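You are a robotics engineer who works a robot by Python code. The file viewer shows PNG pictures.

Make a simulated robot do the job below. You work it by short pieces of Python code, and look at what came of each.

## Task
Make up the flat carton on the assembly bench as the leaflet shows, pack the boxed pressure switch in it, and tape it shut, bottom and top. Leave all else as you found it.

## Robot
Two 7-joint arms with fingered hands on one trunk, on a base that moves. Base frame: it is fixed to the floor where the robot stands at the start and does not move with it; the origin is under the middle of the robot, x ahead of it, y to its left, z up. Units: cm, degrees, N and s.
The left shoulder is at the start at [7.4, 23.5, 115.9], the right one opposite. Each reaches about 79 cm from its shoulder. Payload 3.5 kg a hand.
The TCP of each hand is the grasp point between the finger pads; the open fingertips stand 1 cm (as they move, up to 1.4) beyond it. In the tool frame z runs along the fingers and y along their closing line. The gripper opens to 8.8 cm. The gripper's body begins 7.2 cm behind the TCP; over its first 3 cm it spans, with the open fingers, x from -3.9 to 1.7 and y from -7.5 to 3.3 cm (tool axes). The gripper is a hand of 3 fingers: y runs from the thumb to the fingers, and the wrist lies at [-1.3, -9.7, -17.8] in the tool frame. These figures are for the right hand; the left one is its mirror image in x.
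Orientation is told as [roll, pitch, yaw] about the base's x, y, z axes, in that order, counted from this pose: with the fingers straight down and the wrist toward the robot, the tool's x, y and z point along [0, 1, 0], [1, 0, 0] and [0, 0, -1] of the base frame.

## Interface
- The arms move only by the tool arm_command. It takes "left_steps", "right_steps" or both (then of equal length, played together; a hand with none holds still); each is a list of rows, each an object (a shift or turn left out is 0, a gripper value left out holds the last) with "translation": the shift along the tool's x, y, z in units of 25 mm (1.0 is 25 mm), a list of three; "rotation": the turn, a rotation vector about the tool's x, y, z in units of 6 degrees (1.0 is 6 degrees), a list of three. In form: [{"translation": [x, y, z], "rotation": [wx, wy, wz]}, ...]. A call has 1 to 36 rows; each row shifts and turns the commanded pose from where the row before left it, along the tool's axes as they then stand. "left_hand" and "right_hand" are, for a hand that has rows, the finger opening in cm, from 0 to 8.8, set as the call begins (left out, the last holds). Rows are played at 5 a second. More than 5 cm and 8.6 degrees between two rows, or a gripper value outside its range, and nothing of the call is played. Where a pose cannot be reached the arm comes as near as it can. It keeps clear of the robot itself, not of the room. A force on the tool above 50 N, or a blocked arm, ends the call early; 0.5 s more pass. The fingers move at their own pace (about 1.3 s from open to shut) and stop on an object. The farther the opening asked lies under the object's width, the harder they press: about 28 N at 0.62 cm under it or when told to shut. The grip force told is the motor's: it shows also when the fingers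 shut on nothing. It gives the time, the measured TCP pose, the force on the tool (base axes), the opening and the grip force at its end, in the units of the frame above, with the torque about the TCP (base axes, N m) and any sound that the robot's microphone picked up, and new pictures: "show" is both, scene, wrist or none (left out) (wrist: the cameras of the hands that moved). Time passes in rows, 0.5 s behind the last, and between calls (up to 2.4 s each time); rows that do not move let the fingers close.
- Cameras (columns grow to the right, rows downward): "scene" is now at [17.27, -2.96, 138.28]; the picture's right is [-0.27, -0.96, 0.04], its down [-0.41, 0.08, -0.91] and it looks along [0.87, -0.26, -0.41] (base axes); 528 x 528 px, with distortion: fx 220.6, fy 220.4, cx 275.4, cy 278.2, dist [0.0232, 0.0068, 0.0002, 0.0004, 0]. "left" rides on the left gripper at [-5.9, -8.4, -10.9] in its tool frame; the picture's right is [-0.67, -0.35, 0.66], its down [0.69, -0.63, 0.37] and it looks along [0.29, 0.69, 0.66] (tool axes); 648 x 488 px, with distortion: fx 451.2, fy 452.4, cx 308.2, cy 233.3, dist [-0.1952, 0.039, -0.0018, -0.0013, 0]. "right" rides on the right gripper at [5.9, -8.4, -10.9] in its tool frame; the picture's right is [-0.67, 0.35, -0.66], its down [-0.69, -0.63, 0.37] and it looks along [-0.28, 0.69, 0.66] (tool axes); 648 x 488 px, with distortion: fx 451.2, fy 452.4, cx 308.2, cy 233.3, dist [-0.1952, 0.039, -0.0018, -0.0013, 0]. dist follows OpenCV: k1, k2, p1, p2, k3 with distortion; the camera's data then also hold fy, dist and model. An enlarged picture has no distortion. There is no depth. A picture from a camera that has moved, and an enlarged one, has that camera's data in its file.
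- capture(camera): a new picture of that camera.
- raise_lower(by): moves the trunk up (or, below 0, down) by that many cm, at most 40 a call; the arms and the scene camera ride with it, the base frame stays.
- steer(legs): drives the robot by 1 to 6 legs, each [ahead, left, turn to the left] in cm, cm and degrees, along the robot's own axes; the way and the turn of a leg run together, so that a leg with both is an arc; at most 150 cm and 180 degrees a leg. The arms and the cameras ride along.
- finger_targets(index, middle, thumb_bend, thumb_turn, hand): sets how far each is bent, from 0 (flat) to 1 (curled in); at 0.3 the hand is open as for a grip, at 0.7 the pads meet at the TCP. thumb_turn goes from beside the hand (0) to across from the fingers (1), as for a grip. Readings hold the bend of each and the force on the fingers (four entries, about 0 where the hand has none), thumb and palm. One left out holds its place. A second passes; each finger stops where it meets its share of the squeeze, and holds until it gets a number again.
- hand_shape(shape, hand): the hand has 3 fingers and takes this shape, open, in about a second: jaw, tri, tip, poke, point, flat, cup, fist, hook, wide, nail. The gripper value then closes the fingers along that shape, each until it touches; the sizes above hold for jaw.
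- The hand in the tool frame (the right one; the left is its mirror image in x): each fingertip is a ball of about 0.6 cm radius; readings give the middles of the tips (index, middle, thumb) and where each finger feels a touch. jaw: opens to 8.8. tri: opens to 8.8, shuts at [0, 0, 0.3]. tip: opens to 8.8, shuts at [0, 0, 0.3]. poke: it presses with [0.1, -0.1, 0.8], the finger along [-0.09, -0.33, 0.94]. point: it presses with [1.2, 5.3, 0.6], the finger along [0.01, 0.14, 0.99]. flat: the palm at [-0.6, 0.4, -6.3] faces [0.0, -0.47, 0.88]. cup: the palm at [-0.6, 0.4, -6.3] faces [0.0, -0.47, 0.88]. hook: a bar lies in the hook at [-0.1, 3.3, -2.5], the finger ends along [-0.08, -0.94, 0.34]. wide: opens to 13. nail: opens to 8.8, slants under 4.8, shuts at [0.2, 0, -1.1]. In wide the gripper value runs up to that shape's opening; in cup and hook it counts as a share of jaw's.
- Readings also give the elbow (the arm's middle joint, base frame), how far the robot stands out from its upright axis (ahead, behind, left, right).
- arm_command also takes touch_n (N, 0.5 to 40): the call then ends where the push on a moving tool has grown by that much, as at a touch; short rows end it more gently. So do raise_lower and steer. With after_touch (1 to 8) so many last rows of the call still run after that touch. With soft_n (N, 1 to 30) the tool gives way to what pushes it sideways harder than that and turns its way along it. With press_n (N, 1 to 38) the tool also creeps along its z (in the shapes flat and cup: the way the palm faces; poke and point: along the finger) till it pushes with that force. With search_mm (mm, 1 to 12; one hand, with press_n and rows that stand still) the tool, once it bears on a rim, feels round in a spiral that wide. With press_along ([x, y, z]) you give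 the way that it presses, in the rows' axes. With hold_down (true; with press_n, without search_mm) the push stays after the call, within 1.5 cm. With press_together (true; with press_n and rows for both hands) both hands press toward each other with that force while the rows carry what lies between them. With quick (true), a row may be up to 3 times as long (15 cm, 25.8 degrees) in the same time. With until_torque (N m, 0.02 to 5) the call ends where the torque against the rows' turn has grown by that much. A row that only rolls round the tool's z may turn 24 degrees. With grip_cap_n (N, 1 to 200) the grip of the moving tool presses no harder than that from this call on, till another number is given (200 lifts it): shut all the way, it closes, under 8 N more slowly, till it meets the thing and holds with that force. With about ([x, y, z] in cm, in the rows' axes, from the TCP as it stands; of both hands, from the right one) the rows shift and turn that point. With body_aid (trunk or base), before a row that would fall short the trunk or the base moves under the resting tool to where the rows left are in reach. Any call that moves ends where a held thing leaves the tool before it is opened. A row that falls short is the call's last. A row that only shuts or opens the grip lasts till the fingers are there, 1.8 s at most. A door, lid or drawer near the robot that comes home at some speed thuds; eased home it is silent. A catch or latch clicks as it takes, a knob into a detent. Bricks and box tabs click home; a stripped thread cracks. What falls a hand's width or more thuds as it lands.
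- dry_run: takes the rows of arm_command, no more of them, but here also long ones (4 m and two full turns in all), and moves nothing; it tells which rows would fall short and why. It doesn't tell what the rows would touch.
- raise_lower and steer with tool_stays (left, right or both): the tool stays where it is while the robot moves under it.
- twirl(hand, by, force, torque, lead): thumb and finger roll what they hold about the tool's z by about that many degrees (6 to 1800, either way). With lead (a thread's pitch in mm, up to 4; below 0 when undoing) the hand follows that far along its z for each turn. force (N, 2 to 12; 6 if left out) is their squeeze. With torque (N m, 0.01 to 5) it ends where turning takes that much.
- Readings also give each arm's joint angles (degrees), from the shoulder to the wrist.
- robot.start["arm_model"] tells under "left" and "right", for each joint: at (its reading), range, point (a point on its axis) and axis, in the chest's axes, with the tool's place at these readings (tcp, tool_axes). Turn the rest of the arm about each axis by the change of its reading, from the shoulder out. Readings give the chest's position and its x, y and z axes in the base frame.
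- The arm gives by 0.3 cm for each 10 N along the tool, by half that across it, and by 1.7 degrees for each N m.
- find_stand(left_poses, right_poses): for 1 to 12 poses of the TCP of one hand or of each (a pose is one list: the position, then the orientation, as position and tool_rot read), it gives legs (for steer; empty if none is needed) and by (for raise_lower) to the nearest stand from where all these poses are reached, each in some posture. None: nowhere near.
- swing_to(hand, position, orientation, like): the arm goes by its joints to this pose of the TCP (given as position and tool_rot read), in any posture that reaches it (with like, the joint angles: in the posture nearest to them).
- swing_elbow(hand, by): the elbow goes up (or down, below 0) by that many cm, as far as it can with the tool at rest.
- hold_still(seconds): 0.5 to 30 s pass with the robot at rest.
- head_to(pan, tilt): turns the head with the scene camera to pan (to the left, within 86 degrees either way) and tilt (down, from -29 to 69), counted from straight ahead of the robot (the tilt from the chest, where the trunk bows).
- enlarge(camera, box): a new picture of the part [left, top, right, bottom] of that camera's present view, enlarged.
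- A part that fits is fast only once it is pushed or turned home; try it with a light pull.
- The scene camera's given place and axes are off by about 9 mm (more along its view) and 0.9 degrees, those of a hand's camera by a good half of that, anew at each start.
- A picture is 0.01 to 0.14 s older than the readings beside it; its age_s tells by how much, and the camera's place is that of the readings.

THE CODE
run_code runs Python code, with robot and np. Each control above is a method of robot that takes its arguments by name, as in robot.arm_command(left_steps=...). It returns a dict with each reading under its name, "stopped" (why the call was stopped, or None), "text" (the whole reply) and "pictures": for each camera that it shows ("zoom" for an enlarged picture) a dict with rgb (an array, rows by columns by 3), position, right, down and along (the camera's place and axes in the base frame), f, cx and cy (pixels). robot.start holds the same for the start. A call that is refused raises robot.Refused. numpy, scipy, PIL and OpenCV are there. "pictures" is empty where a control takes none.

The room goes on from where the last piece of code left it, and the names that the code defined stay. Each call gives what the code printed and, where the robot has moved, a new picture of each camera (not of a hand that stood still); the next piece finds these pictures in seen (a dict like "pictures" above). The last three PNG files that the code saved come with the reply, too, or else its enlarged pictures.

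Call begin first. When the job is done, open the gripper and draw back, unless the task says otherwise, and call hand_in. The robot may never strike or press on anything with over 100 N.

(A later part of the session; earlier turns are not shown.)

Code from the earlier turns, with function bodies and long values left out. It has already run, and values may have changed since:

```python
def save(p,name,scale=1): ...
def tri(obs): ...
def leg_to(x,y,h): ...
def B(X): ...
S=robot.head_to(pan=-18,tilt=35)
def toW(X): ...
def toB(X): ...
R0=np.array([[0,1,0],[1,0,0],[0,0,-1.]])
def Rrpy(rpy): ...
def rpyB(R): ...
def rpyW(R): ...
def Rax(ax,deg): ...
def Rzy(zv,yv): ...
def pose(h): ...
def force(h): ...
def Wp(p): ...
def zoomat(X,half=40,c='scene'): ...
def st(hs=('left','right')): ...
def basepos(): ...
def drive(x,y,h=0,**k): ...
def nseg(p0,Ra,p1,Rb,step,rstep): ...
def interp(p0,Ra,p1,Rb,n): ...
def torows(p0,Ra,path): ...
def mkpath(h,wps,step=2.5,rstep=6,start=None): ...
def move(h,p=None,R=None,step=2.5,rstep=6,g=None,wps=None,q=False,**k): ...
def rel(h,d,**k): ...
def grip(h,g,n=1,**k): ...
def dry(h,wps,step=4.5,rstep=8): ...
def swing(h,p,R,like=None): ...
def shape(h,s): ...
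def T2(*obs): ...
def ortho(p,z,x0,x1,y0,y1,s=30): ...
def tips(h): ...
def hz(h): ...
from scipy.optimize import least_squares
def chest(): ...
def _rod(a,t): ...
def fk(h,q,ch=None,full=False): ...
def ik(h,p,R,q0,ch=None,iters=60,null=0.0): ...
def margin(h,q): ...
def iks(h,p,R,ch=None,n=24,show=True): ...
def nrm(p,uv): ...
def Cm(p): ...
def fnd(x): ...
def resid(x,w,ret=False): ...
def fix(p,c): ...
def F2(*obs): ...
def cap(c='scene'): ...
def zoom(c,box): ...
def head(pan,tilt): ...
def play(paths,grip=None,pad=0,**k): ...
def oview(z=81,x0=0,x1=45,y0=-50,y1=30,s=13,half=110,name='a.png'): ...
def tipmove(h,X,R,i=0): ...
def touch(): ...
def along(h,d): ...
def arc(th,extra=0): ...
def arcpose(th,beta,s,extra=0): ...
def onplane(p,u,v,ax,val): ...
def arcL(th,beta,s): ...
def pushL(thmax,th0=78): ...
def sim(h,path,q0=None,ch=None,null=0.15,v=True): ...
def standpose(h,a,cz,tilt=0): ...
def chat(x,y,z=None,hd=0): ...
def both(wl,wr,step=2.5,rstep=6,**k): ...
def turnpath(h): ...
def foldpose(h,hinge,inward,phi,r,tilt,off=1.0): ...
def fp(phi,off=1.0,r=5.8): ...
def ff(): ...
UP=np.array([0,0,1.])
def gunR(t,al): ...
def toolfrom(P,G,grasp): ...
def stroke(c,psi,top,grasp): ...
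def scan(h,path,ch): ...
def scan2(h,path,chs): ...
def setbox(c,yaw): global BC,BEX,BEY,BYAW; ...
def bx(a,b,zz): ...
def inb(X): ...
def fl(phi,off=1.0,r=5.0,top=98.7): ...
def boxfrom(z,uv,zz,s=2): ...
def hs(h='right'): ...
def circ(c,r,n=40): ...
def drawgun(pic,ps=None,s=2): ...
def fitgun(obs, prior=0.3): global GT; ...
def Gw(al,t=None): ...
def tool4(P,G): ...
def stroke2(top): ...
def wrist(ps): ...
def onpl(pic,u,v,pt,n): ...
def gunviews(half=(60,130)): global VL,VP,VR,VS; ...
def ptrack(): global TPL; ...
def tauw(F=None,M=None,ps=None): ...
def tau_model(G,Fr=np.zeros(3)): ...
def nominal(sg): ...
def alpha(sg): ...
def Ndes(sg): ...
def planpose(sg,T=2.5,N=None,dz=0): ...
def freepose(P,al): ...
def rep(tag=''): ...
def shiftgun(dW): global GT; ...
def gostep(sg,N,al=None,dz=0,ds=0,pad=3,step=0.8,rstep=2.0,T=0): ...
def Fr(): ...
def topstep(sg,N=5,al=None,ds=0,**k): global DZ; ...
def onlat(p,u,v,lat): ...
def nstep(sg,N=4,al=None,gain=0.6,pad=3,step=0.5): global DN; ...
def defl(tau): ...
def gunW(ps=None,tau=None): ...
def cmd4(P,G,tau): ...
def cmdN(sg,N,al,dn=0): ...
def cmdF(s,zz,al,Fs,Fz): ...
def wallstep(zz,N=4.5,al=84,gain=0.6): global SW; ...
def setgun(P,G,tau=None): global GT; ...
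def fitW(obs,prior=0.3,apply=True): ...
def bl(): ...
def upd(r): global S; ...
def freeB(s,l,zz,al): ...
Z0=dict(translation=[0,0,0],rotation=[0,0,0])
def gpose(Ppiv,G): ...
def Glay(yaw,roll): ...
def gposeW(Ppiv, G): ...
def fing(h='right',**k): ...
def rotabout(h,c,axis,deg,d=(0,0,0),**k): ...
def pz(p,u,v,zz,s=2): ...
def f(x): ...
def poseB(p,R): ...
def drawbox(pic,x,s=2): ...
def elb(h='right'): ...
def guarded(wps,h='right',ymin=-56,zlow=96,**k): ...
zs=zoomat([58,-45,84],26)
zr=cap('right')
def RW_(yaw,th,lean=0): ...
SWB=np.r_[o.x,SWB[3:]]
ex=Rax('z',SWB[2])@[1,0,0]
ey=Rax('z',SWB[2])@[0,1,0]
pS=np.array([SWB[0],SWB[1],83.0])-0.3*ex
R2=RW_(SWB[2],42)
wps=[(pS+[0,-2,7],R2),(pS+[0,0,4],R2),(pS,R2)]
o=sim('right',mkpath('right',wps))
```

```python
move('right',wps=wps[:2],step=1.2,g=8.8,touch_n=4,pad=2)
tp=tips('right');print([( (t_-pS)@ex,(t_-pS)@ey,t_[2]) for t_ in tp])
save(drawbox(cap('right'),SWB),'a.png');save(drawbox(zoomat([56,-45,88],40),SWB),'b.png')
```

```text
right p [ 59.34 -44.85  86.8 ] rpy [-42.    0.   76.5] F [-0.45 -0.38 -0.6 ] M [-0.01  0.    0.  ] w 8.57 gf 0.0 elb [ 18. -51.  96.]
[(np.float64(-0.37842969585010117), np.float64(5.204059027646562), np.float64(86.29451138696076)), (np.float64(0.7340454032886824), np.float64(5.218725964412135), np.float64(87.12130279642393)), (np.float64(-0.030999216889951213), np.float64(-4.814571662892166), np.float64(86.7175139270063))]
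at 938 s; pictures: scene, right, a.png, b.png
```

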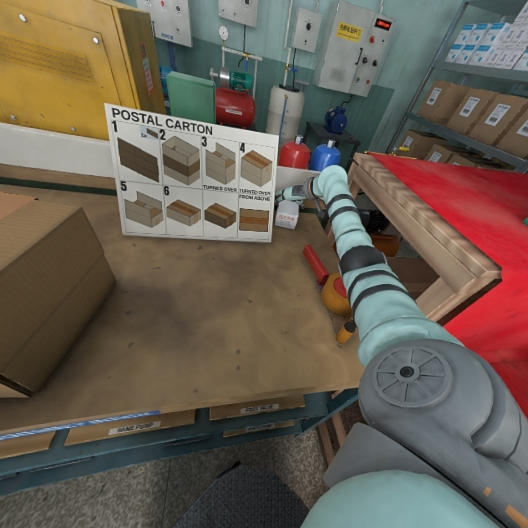

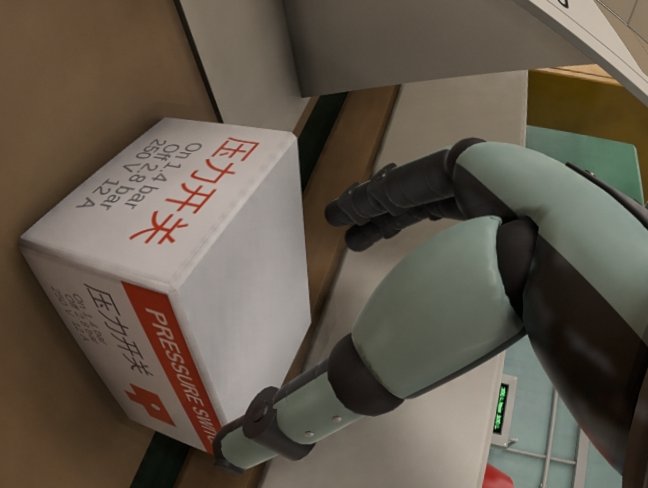

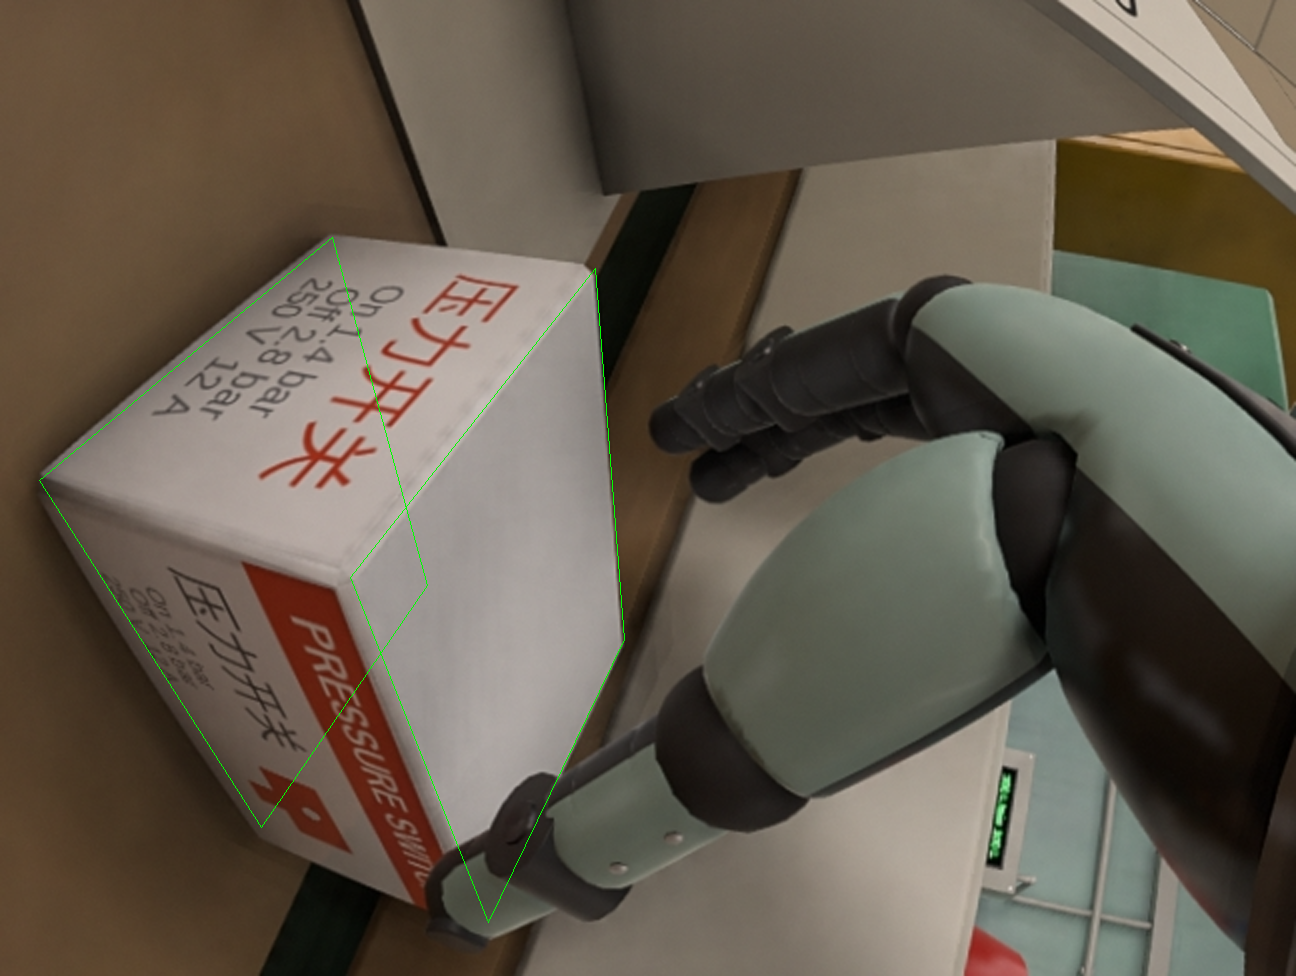

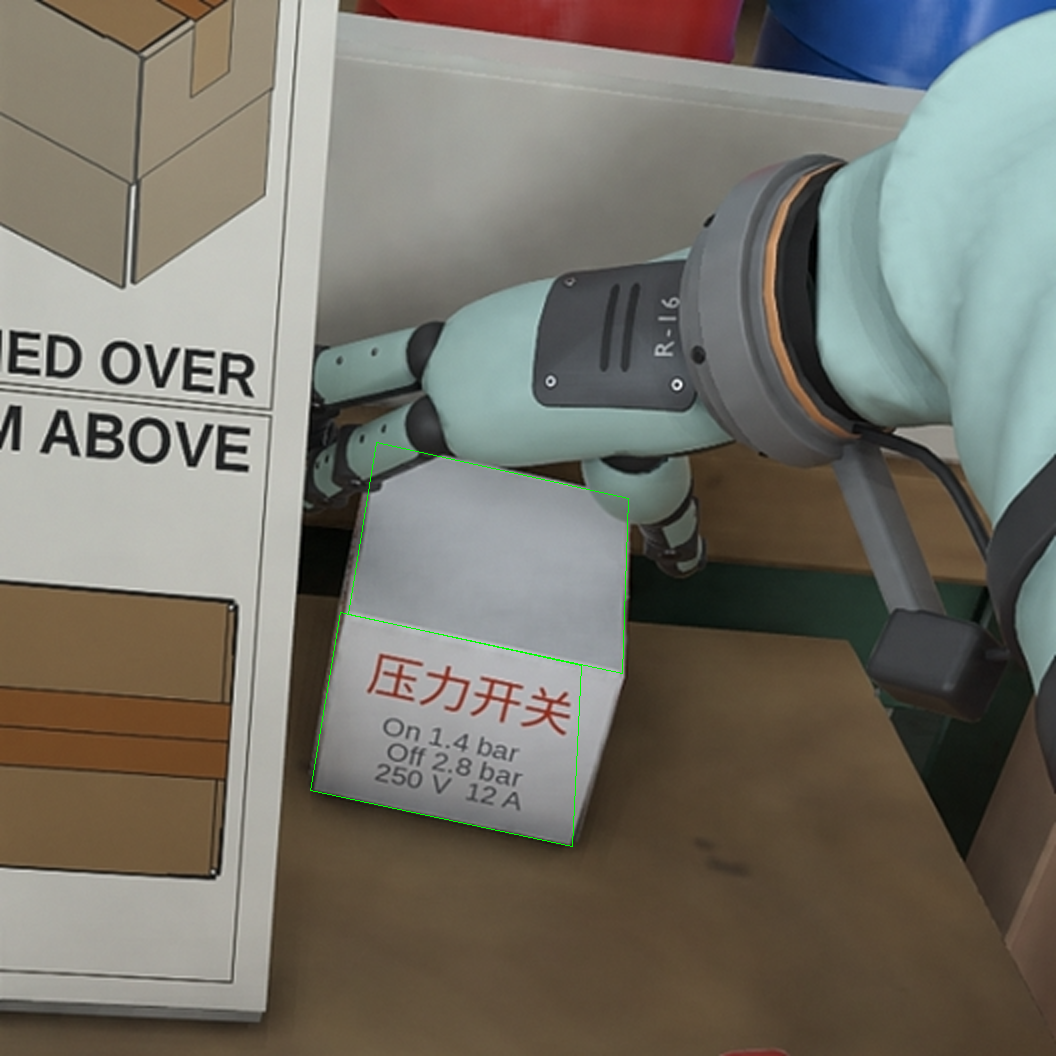

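```python
pS2=pS-0.35*ey-0.4*ex+UP*0.3
move('right',wps=[(pS2+UP*3,R2),(pS2,R2)],step=0.5,touch_n=3.5,pad=2);print(S['right_finger forces'],S.get('right_touch'))
upd(robot.arm_command(right_steps=[Z0]*10,right_hand=4.0,grip_cap_n=24));st('right');print(tips('right'),S['right_finger forces'],S.get('right_touch'))
save(drawbox(zoomat([56,-45,88],40),SWB),'b.png')
```

```text
right p [ 58.94 -45.23  84.26] rpy [-41.9   0.   76.1] F [-0.09  0.98  0.4 ] M [ 0.01  0.09 -0.03] w 8.52 gf 0.1 elb [ 17. -51.  95.]
STOPPED stopped in row 8 (right hand): the force on the tool changed by as much as was asked; the commanded pose now lies on the row's line, as far along as the tool got
[2.1, 0.1, 0.0, 0.1, 0.6, 0.0] [[0.8, 3.83, -2.22], None, [0.43, -3.84, -1.97]]
right p [ 58.91 -45.33  84.41] rpy [-41.9   0.   76.1] F [-1.24 -1.16  3.8 ] M [-0.05  0.09 -0.04] w 7.36 gf 24.1 elb [ 17. -51.  95.]
[[ 59.72 -41.29  83.8 ]
 [ 60.75 -41.94  84.84]
 [ 58.   -49.88  84.28]] [20.6, 8.3, 0.1, 0.0, 28.0, 0.0] [[0.7, 3.52, -1.99], [-0.9, 3.49, 0.24], [0.1, -4.05, -1.4]]
at 942 s; pictures: scene, right, b.png
```

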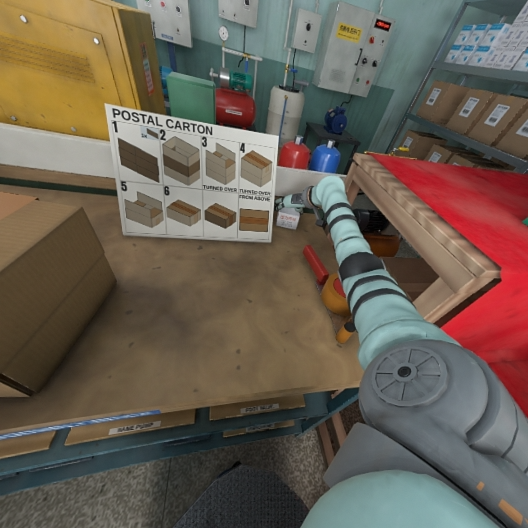

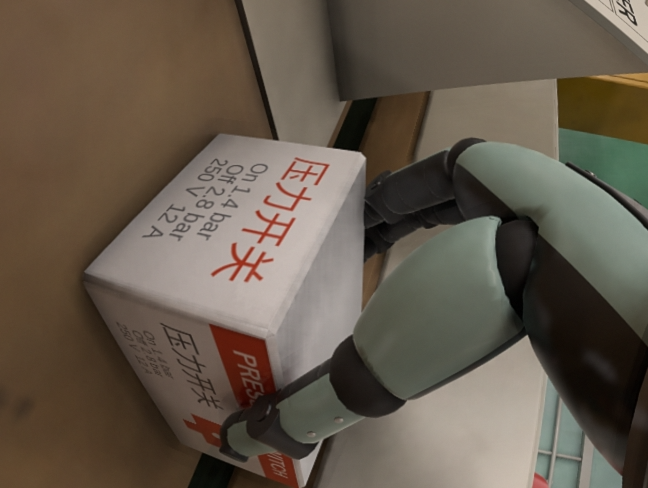

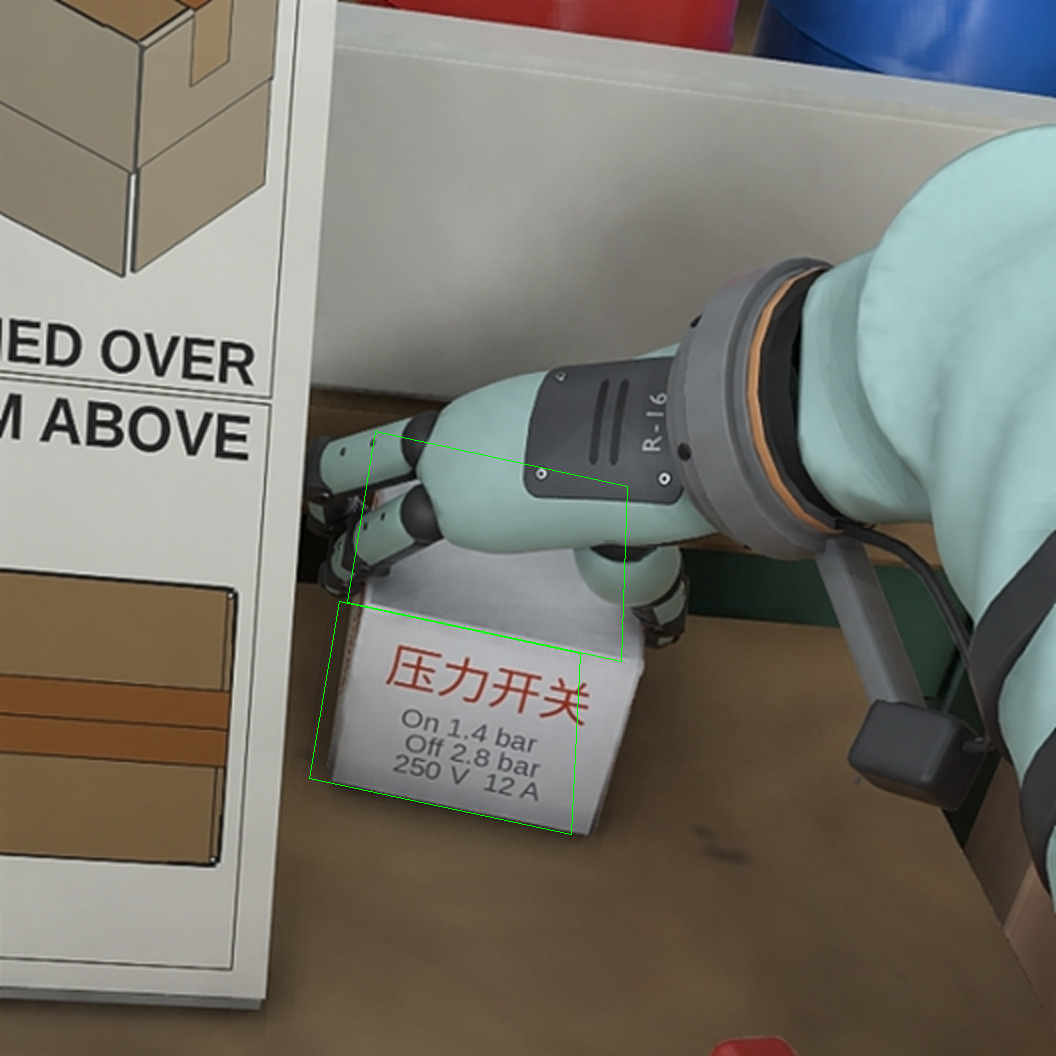

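```python
rel('right',[-0.3,-0.5,1.2],step=0.4,pad=6);print(S['right_mean force'],S['right_finger forces'],S.get('right_touch'))
rel('right',[-3,-2.5,0.5],step=0.8,pad=4);print(S['right_mean force'],S['right_finger forces'],S.get('right_touch'))
save(zoomat([56,-45,88],40),'b.png',2)
```

```text
right p [ 58.77 -45.68  85.52] rpy [-41.9   0.   76.1] F [-0.66  0.54 -4.3 ] M [-0.    0.05  0.03] w 7.48 gf 23.6 elb [ 17. -51.  95.]
[-0.16, 0.12, -3.08] [17.4, 7.6, 0.1, 0.0, 24.5, 0.1] [[0.72, 3.36, -1.89], [-0.77, 3.45, 0.44], [0.08, -4.1, -1.01]]
right p [ 55.7  -48.24  85.91] rpy [-41.9   0.   76.1] F [ 0.44 -0.26 -3.  ] M [-0.01  0.01 -0.01] w 7.54 gf 24.5 elb [ 15. -56.  93.]
[-0.23, -0.09, -2.99] [17.5, 7.4, 0.1, 0.0, 25.0, 0.0] [[0.68, 3.45, -1.75], [-0.84, 3.38, 0.47], [0.11, -4.17, -0.89]]
at 947 s; pictures: scene, right, b.png
```

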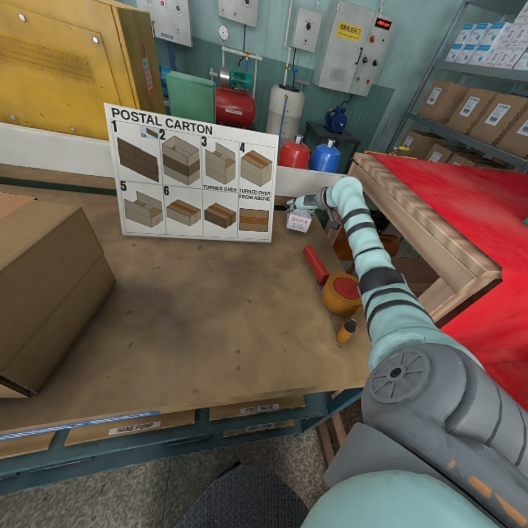

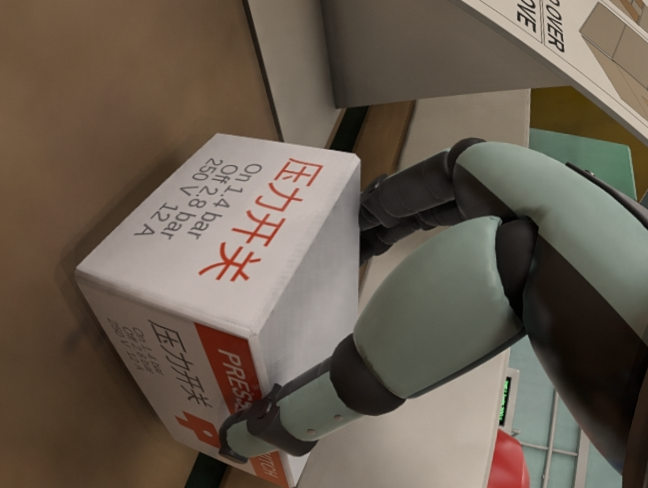

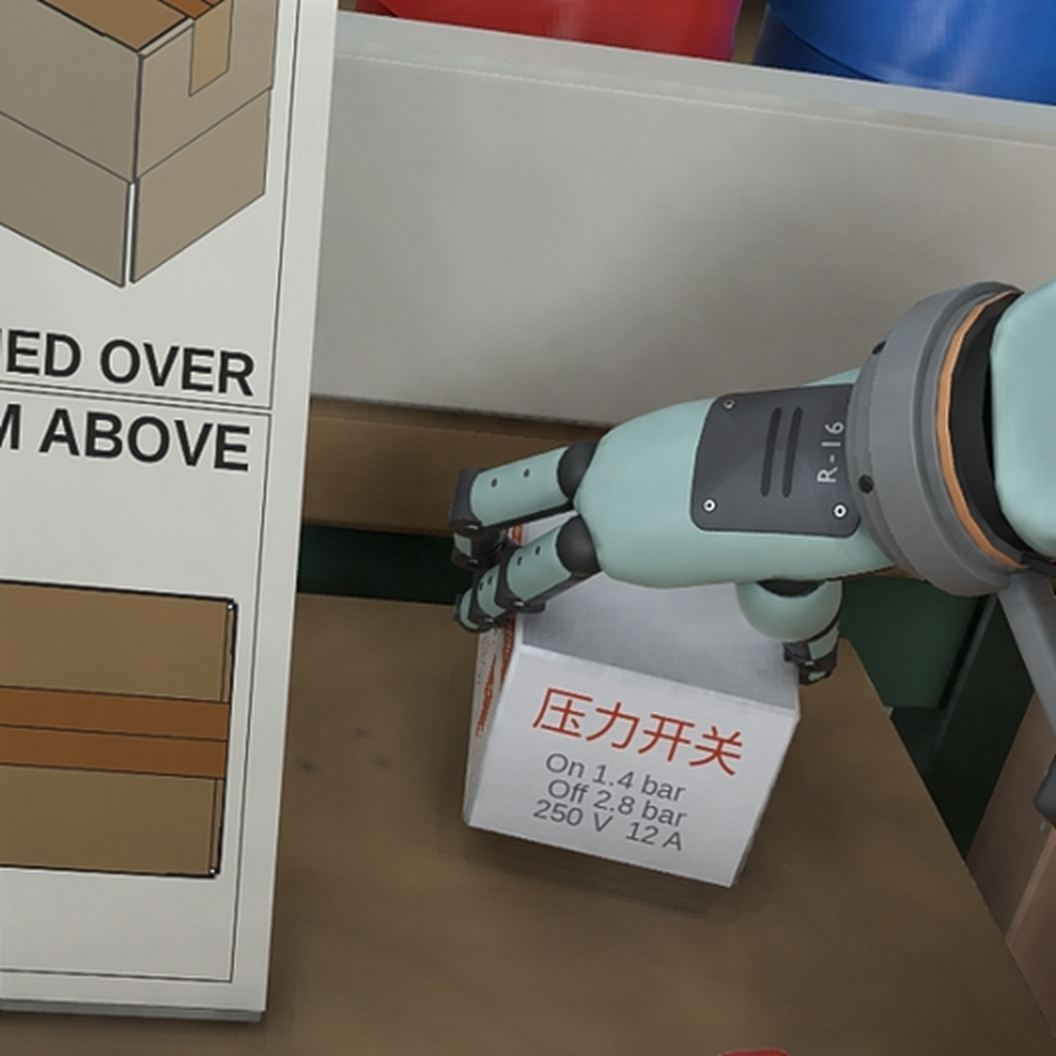

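```python
a=cap('right')['rgb'].astype(int)
upd(robot.hold_still(seconds=5));print(S['right_finger forces'],S.get('right_touch'),S['right_gripper_width'])
b=cap('right')['rgb'].astype(int)
save(np.hstack([a[100:488,50:400],b[100:488,50:400]]),'a.png',2)
```

```text
[16.6, 7.4, 0.1, 0.0, 24.3, 0.0] [[0.72, 3.38, -1.86], [-0.92, 3.44, 0.38], [0.01, -4.12, -0.99]] 7.52
at 952 s; pictures: scene, a.png
```

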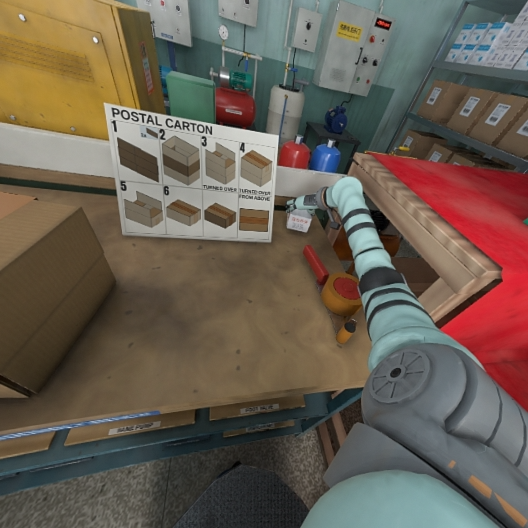

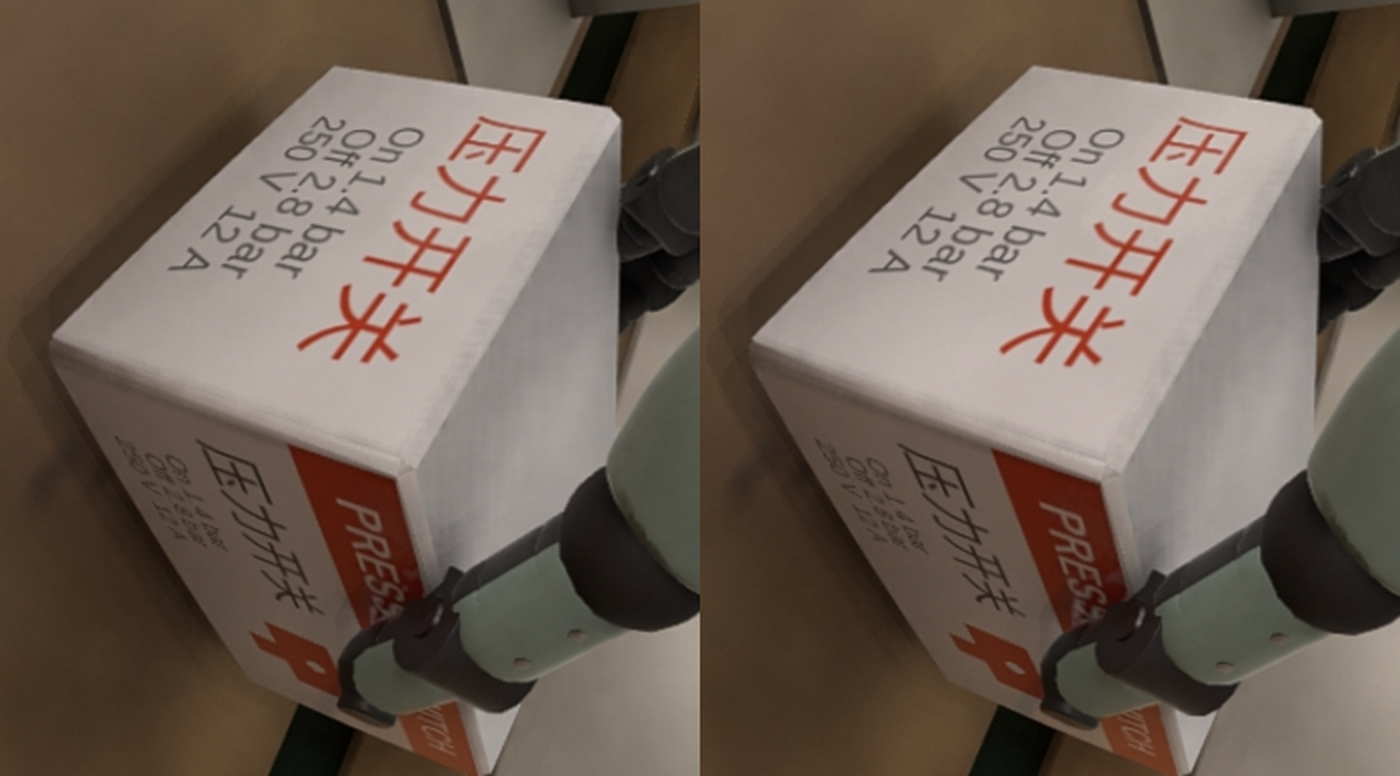

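```python
rel('right',[-2,0,3],step=0.8,q=True)
upd(robot.raise_lower(by=4));st('right');print(S['right_joint angles'],S.get('right_touch'))
drive(-48,-25,35);st('right');print(S.get('right_touch'))
drive(-55,-3,35);st();print(S.get('right_touch'))
```

```text
right p [ 53.71 -48.24  92.85] rpy [-41.6   0.   76.1] F [-0.06  0.13 -1.7 ] M [ 0.01  0.01 -0.01] w 7.61 gf 24.2 elb [ 12. -58. 100.]
[32.1, 66.6, 15.7, 61.1, 93.8, -69.4, -64.1] [[0.73, 3.28, -1.79], [-0.87, 3.41, 0.4], [0.17, -4.15, -0.95]]
base [-48.04 -25.03  35.1 ] None
right p [ 37.43 -45.69  93.03] rpy [-42.   -0.1  76.2] F [ 0.5  -0.38 -2.4 ] M [ 0.05  0.05 -0.01] w 7.63 gf 24.1 elb [ -4. -55. 100.]
[[0.66, 3.24, -1.78], [-0.77, 3.34, 0.39], [0.22, -4.23, -1.0]]
base [-54.75  -2.9   34.9 ] None
left p [-34.89  33.42 106.9 ] rpy [  0.1   0.3 -64.3] F [-0.44  0.57  0.  ] M [-0.01  0.01  0.02] w 0.36 gf 0.1 elb [-63.  52. 114.]
right p [ 30.75 -24.21  92.99] rpy [-41.9  -0.1  76. ] F [-0.28  0.41 -3.8 ] M [-0.02  0.02 -0.02] w 7.63 gf 24.1 elb [-10. -34. 100.]
[[0.69, 3.3, -1.82], [-0.92, 3.32, 0.53], [0.09, -4.23, -0.87]]
at 959 s; pictures: scene, right, left
```

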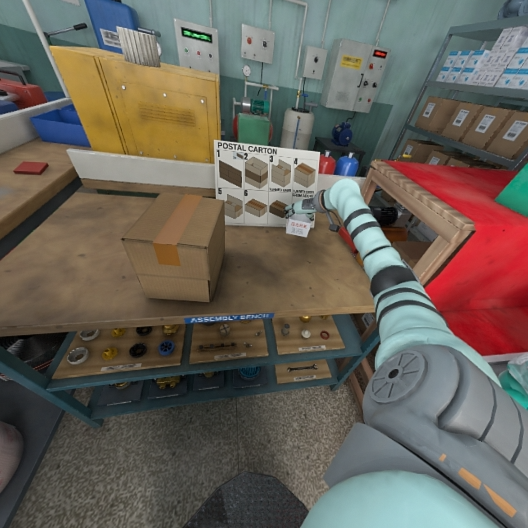

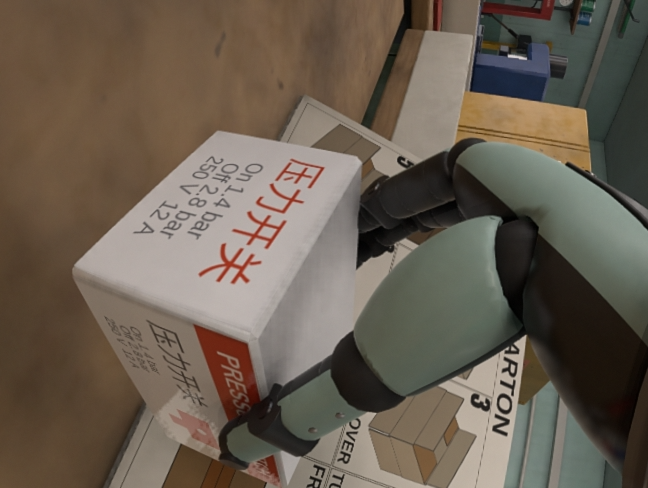

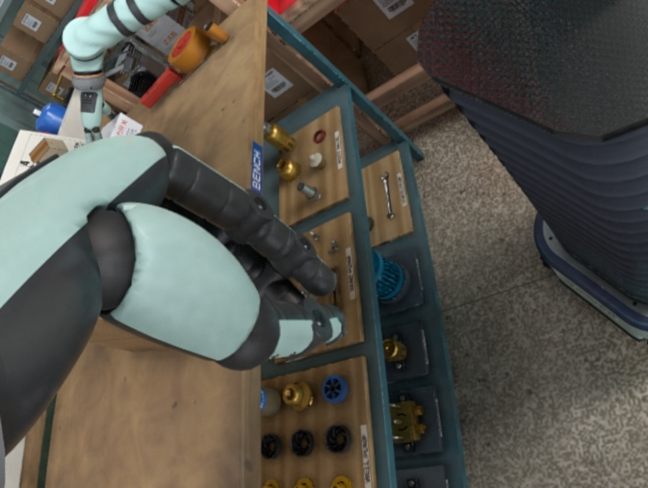

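```python
move('right',[28,-28,86.6],step=1.2,q=True)
rel('right',[0,0,-2.6],step=0.25,touch_n=4);print(S['right_joint angles'])
upd(robot.arm_command(right_steps=[Z0]*6,right_hand=8.8))
rel('right',[0,0,3],step=0.7,q=True,touch_n=4);print(S['stopped'])
rel('right',[-4,0,8],q=True)
save(zoomat([28,-28,84],40),'b.png',2)
```

```text
right p [ 27.71 -28.02  84.85] rpy [-41.8   0.1  76.1] F [ 0.07  0.82 -1.2 ] M [-0.05  0.1  -0.02] w 7.7 gf 24.1 elb [-14. -36.  96.]
STOPPED stopped in row 10 (right hand): the force on the tool changed by as much as was asked; the commanded pose now lies on the row's line, as far along as the tool got
[19.6, 60.6, 22.4, 63.3, 94.8, -63.1, -74.5]
None
at 970 s; pictures: scene, right, b.png
```

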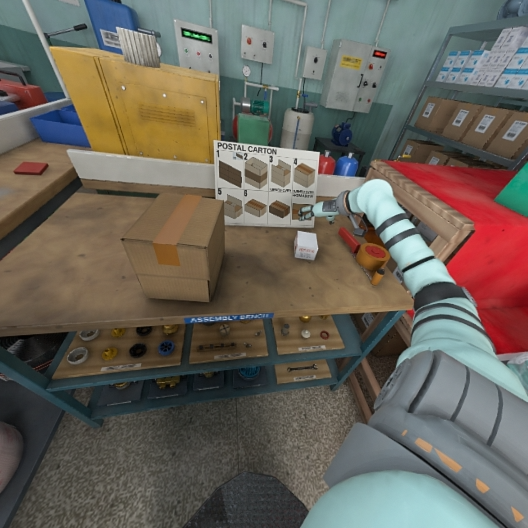

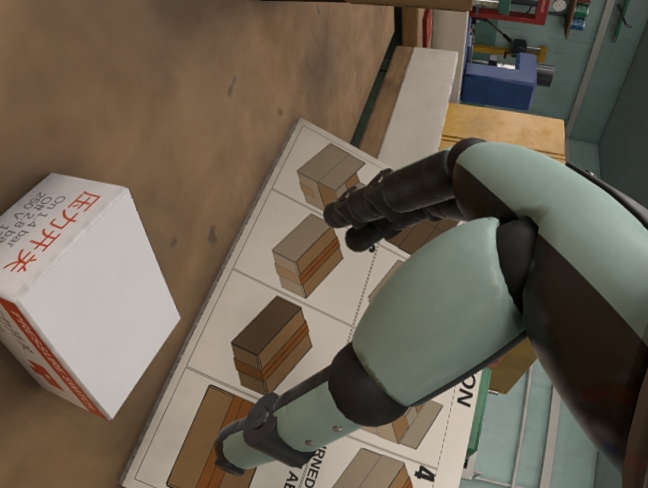

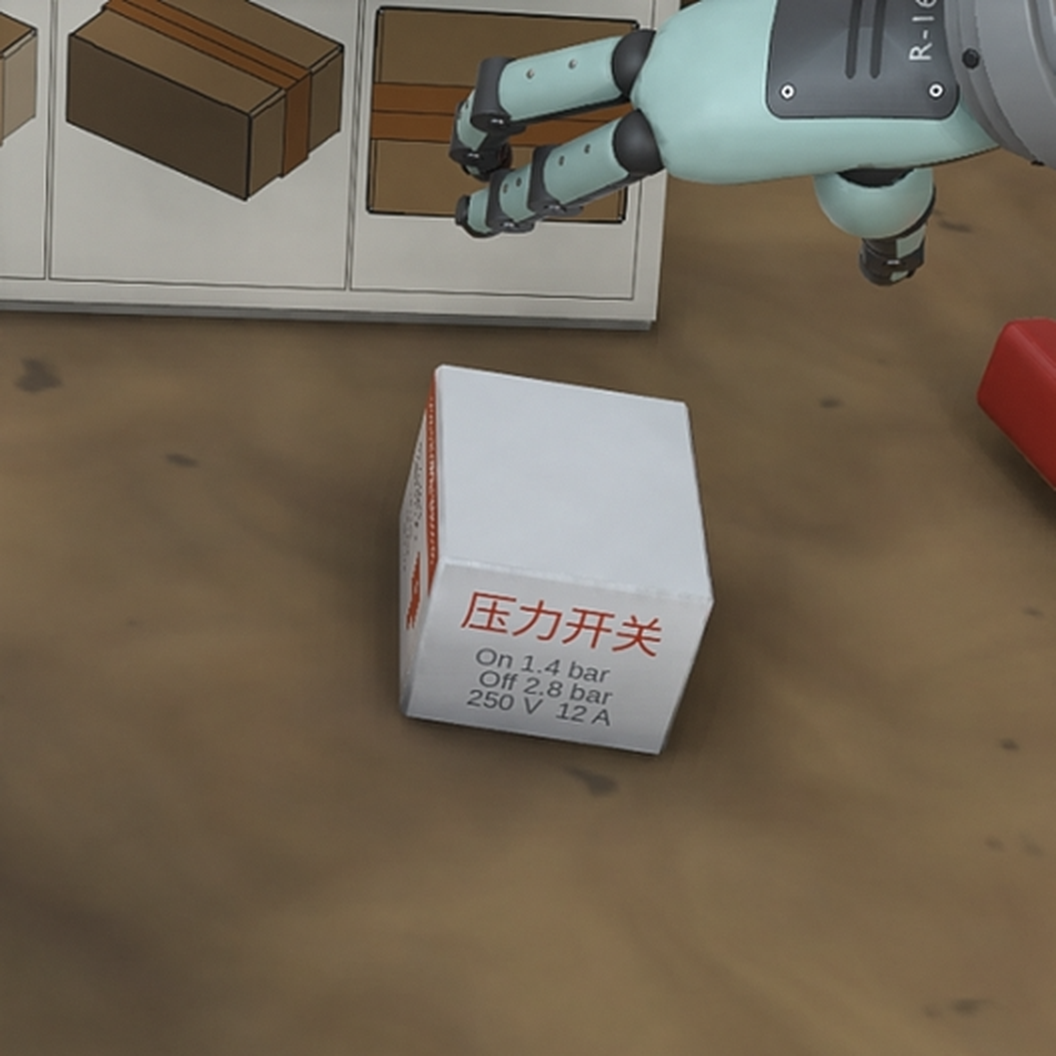

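```python
upd(robot.raise_lower(by=3))
drive(-44,8,12);drive(-30,18.8,-9);st();print(chest()[0])
head(0,45)
z=zoomat(bx(0,0,96),90);save(z,'a.png',2)
def flipR(h,th):
    w_=np.cos(np.radians(th))*BEX+np.sin(np.radians(th))*UP
    return Rzy(BEY if h=='right' else -BEY,-w_)
def flipP(h,zc,gap=0,s=0): return bx(s,(-1 if h=='right' else 1)*(9.65+gap),zc)
for h in ['left','right']:
    path=[(flipP(h,92.4),flipR(h,-10)),(flipP(h,100),flipR(h,-10))]+[(flipP(h,100),flipR(h,t_)) for t_ in [20,50,80,110,140,170]]+[(flipP(h,86.7),flipR(h,170))]
    res=scan2(h,path,[chest()]*len(path))
    for r in res[:3]: print(h,round(r[0],2),round(r[1]),[ (x[0].round(0).tolist(),x[2][3].round(0).tolist()) for x in (r[2][0],r[2][3],r[2][-1])])
```

```text
base [-43.94   7.75  12.4 ] None
base [-30.13  19.28  -8.7 ] None
left p [  9.44  31.65 109.92] rpy [  -0.1    0.4 -108.1] F [-0.19 -0.25 -1.1 ] M [ 0.01 -0.01  0.  ] w 0.36 gf 0.1 elb [  1.  64. 116.]
right p [  9.32 -53.46  98.88] rpy [-41.9  -0.1  32.4] F [-0.32 -0.63  0.8 ] M [-0.01 -0.02  0.  ] w 8.2 gf 0.0 elb [-29. -35. 105.]
[-28.17  18.43 113.28]
left 0.01 22 [([68.0, 48.0, -62.0, 66.0, -50.0, 121.0, -42.0], [8.0, 52.0, 105.0]), ([68.0, 68.0, -58.0, 102.0, -67.0, 68.0, -71.0], [4.0, 61.0, 111.0]), ([48.0, 62.0, -75.0, 104.0, -103.0, -26.0, -85.0], [-0.0, 62.0, 102.0])]
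left 56.18 0 [([73.0, 50.0, -71.0, 66.0, -142.0, -120.0, -145.0], [8.0, 52.0, 107.0]), ([70.0, 62.0, -51.0, 89.0, -164.0, -95.0, -172.0], [6.0, 58.0, 110.0]), ([42.0, 8.0, 37.0, 68.0, -164.0, -164.0, -172.0], [-1.0, 42.0, 89.0])]
right 0.01 22 [([67.0, 49.0, -61.0, 67.0, -49.0, 119.0, -41.0], [-5.0, -25.0, 105.0]), ([67.0, 69.0, -57.0, 103.0, -67.0, 67.0, -70.0], [-11.0, -32.0, 111.0]), ([46.0, 63.0, -74.0, 104.0, -103.0, -25.0, -86.0], [-15.0, -31.0, 102.0])]
right 55.82 0 [([72.0, 51.0, -71.0, 67.0, -143.0, -119.0, -146.0], [-4.0, -25.0, 107.0]), ([69.0, 63.0, -52.0, 90.0, -164.0, -94.0, -172.0], [-8.0, -30.0, 110.0]), ([41.0, 7.0, 37.0, 70.0, -164.0, -164.0, -172.0], [-10.0, -11.0, 89.0])]
at 980 s; pictures: scene, right, left, a.png
```

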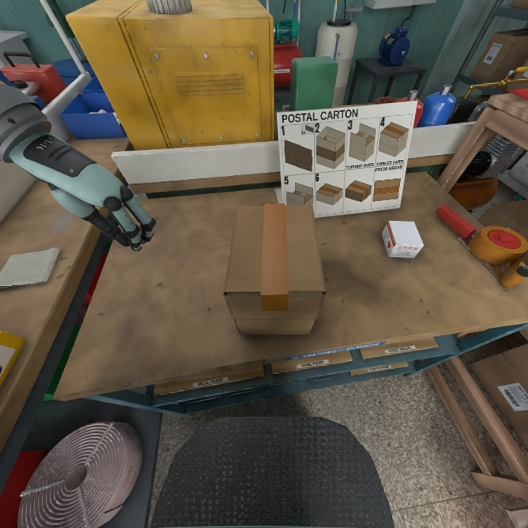

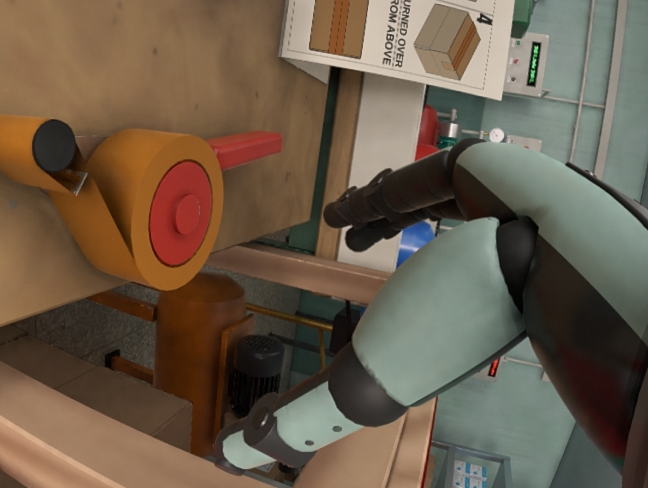

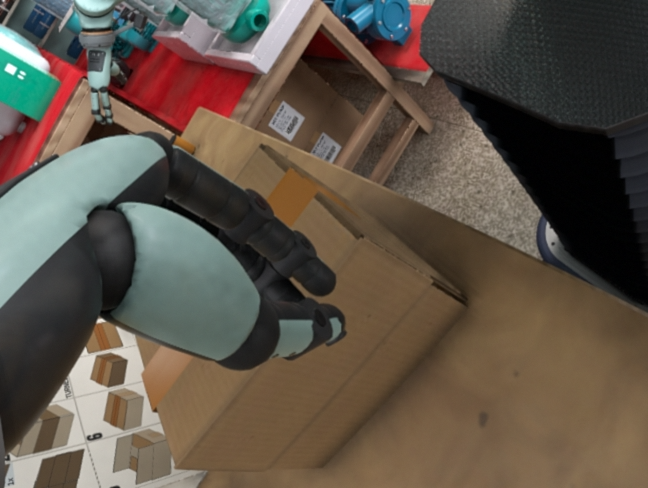

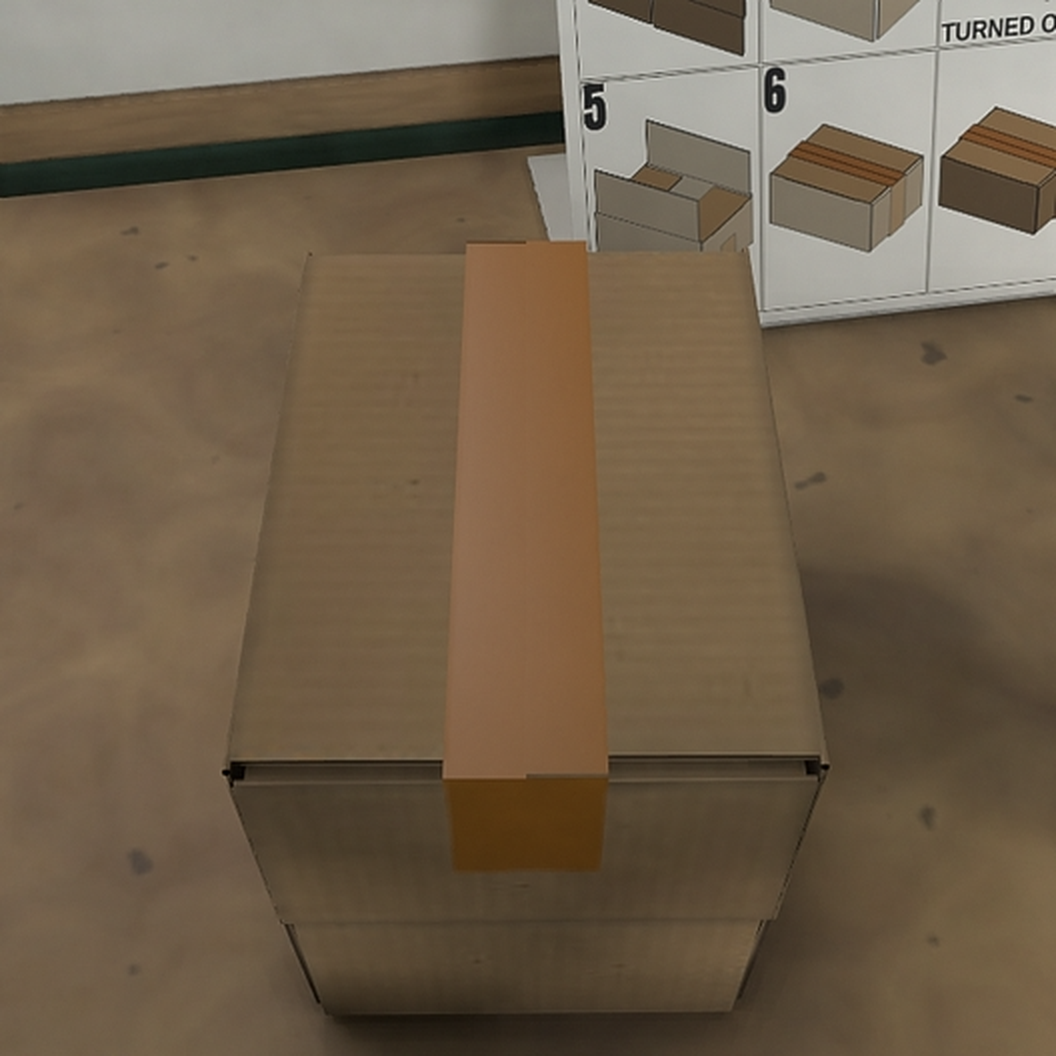

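```python
boxfrom(z,[(232,760),(308,254),(820,754),(745,251)],99.1)
def jpath(h,q1,n=8):
    q0=np.array(S[h+'_joint angles'],float);return [fk(h,q0+(q1-q0)*f_) for f_ in np.linspace(0,1,n)]
tg={}
for h,gap in [('right',22),('left',12)]:
    p=flipP(h,106,gap,-4);R=flipR(h,-10)
    q,e,ps=ik(h,p,R,np.array([60,45,-50,70,130,-119,139.]),None,60,0.05);print(h,p,q.round(0),e,ps[3].round(0),S[h+'_joint angles']);tg[h]=(p,R,q)
    print([np.round(x[0]).tolist() for x in jpath(h,q)])
```

```text
box [17.18 11.44  0.  ] -8.343018137625373
[[-11.71   8.5   99.1 ]
 [ 11.58   8.57  99.1 ]
 [-11.55  -8.5   99.1 ]
 [ 11.68  -8.57  99.1 ]]
right [  8.63 -19.29 106.  ] [  90.   43.  -27.    2.  164. -164.  172.] 41.47847787273069 [  0. -20. 116.] [8.2, 73.9, 24.2, 78.2, 101.9, -66.1, -56.7]
[[9.0, -53.0, 99.0], [10.0, -49.0, 94.0], [13.0, -43.0, 92.0], [16.0, -37.0, 93.0], [19.0, -32.0, 95.0], [21.0, -27.0, 97.0], [23.0, -24.0, 100.0], [25.0, -21.0, 103.0]]
left [ 16.36  33.45 106.  ] [ 170.   18.   -2.    2.  164. -164.  163.] 118.3743093700422 [-15.  31. 145.] [72.4, 79.3, -32.0, 118.0, 159.4, -99.2, -6.7]
[[9.0, 32.0, 110.0], [13.0, 29.0, 121.0], [14.0, 27.0, 133.0], [12.0, 25.0, 143.0], [7.0, 22.0, 151.0], [2.0, 18.0, 157.0], [-5.0, 13.0, 159.0], [-13.0, 7.0, 158.0]]
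at 980 s; pictures: none, as the robot has not moved
```

```python
def fullpath(h,gap):
    return [(flipP(h,106,gap,-4),flipR(h,-10)),(flipP(h,93,4),flipR(h,-10)),(flipP(h,92.4),flipR(h,-10)),(flipP(h,100),flipR(h,-10))]+[(flipP(h,100),flipR(h,t_)) for t_ in [20,50,80,110,140,170]]+[(flipP(h,86.7),flipR(h,170))]
SOL={}
for h,gap in [('right',16),('left',10)]:
    fp=fullpath(h,gap);SOL[h]=[]
    for q0,m,e in iks(h,*fp[0],n=30,show=False):
        o=sim(h,mkpath(h,fp[1:],3,8,start=fp[0]),q0=q0,v=False);we=max(x[1] for x in o);mm=min(margin(h,x[0]) for x in o)
        if we<0.5: print(h,np.round(q0),'margin',round(mm),'end',o[-1][0].round(0),'max|elb y|',max(abs(x[2][3][1]) for x in o).round(0));SOL[h].append(np.array(q0))
```

```text
right [ 61.  69. -53.  71. -64. 150. -58.] margin 18 end [  48.   63.  -76.  104. -103.  -26.  -84.] max|elb y| 34.0
left [ 60.  66. -50.  80. -50. 127. -40.] margin 21 end [  45.   62.  -72.  105. -103.  -24.  -87.] max|elb y| 65.0
at 980 s; pictures: none, as the robot has not moved
```

```python
b=basepos();drive(b[0]-0.5,b[1]-4,-8.3)
move('right',[14,-38,116],q=True);move('left',[12,32,118],q=True)
for h,p in [('right',[14,-22,117]),('left',[16,30,117])]:
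    R=flipR(h,15);q,e,ps=ik(h,np.array(p,float),R,SOL[h][0].astype(float),None,80,0.05);print(h,q.round(0),e,ps[3].round(0));tg[h]=(np.array(p,float),R,q)
    print([np.round(x[0]).tolist() for x in jpath(h,q)])
```

```text
base [-30.97  15.14  -8.3 ] None
!!! ['left hand out of reach, approached as far as the arm can: row 2 (row 2: joint 5 at its end (1 is at the shoulder); short by 1.9 cm and 0.0 degrees)']
Traceback (most recent call last):
  File "code186", line 2, in <module>
    move('right',[14,-38,116],q=True);move('left',[12,32,118],q=True)
                                      ~~~~^^^^^^^^^^^^^^^^^^^^^^^^^^^
  File "code9", line 73, in move
    play({h:mkpath(h,wps or [(p,R)],step,rstep)},grip=None if g is None else {h:g},**k)
    ~~~~^^^^^^^^^^^^^^^^^^^^^^^^^^^^^^^^^^^^^^^^^^^^^^^^^^^^^^^^^^^^^^^^^^^^^^^^^^^^^^^
  File "code23", line 13, in play
    print('!!!',[l for l in S['text'].split('\n') if 'out of reach' in l]); raise RuntimeError('out of reach')
                                                                            ^^^^^^^^^^^^^^^^^^^^^^^^^^^^^^^^^^
RuntimeError: out of reach
at 988 s; pictures: scene, right, left
```

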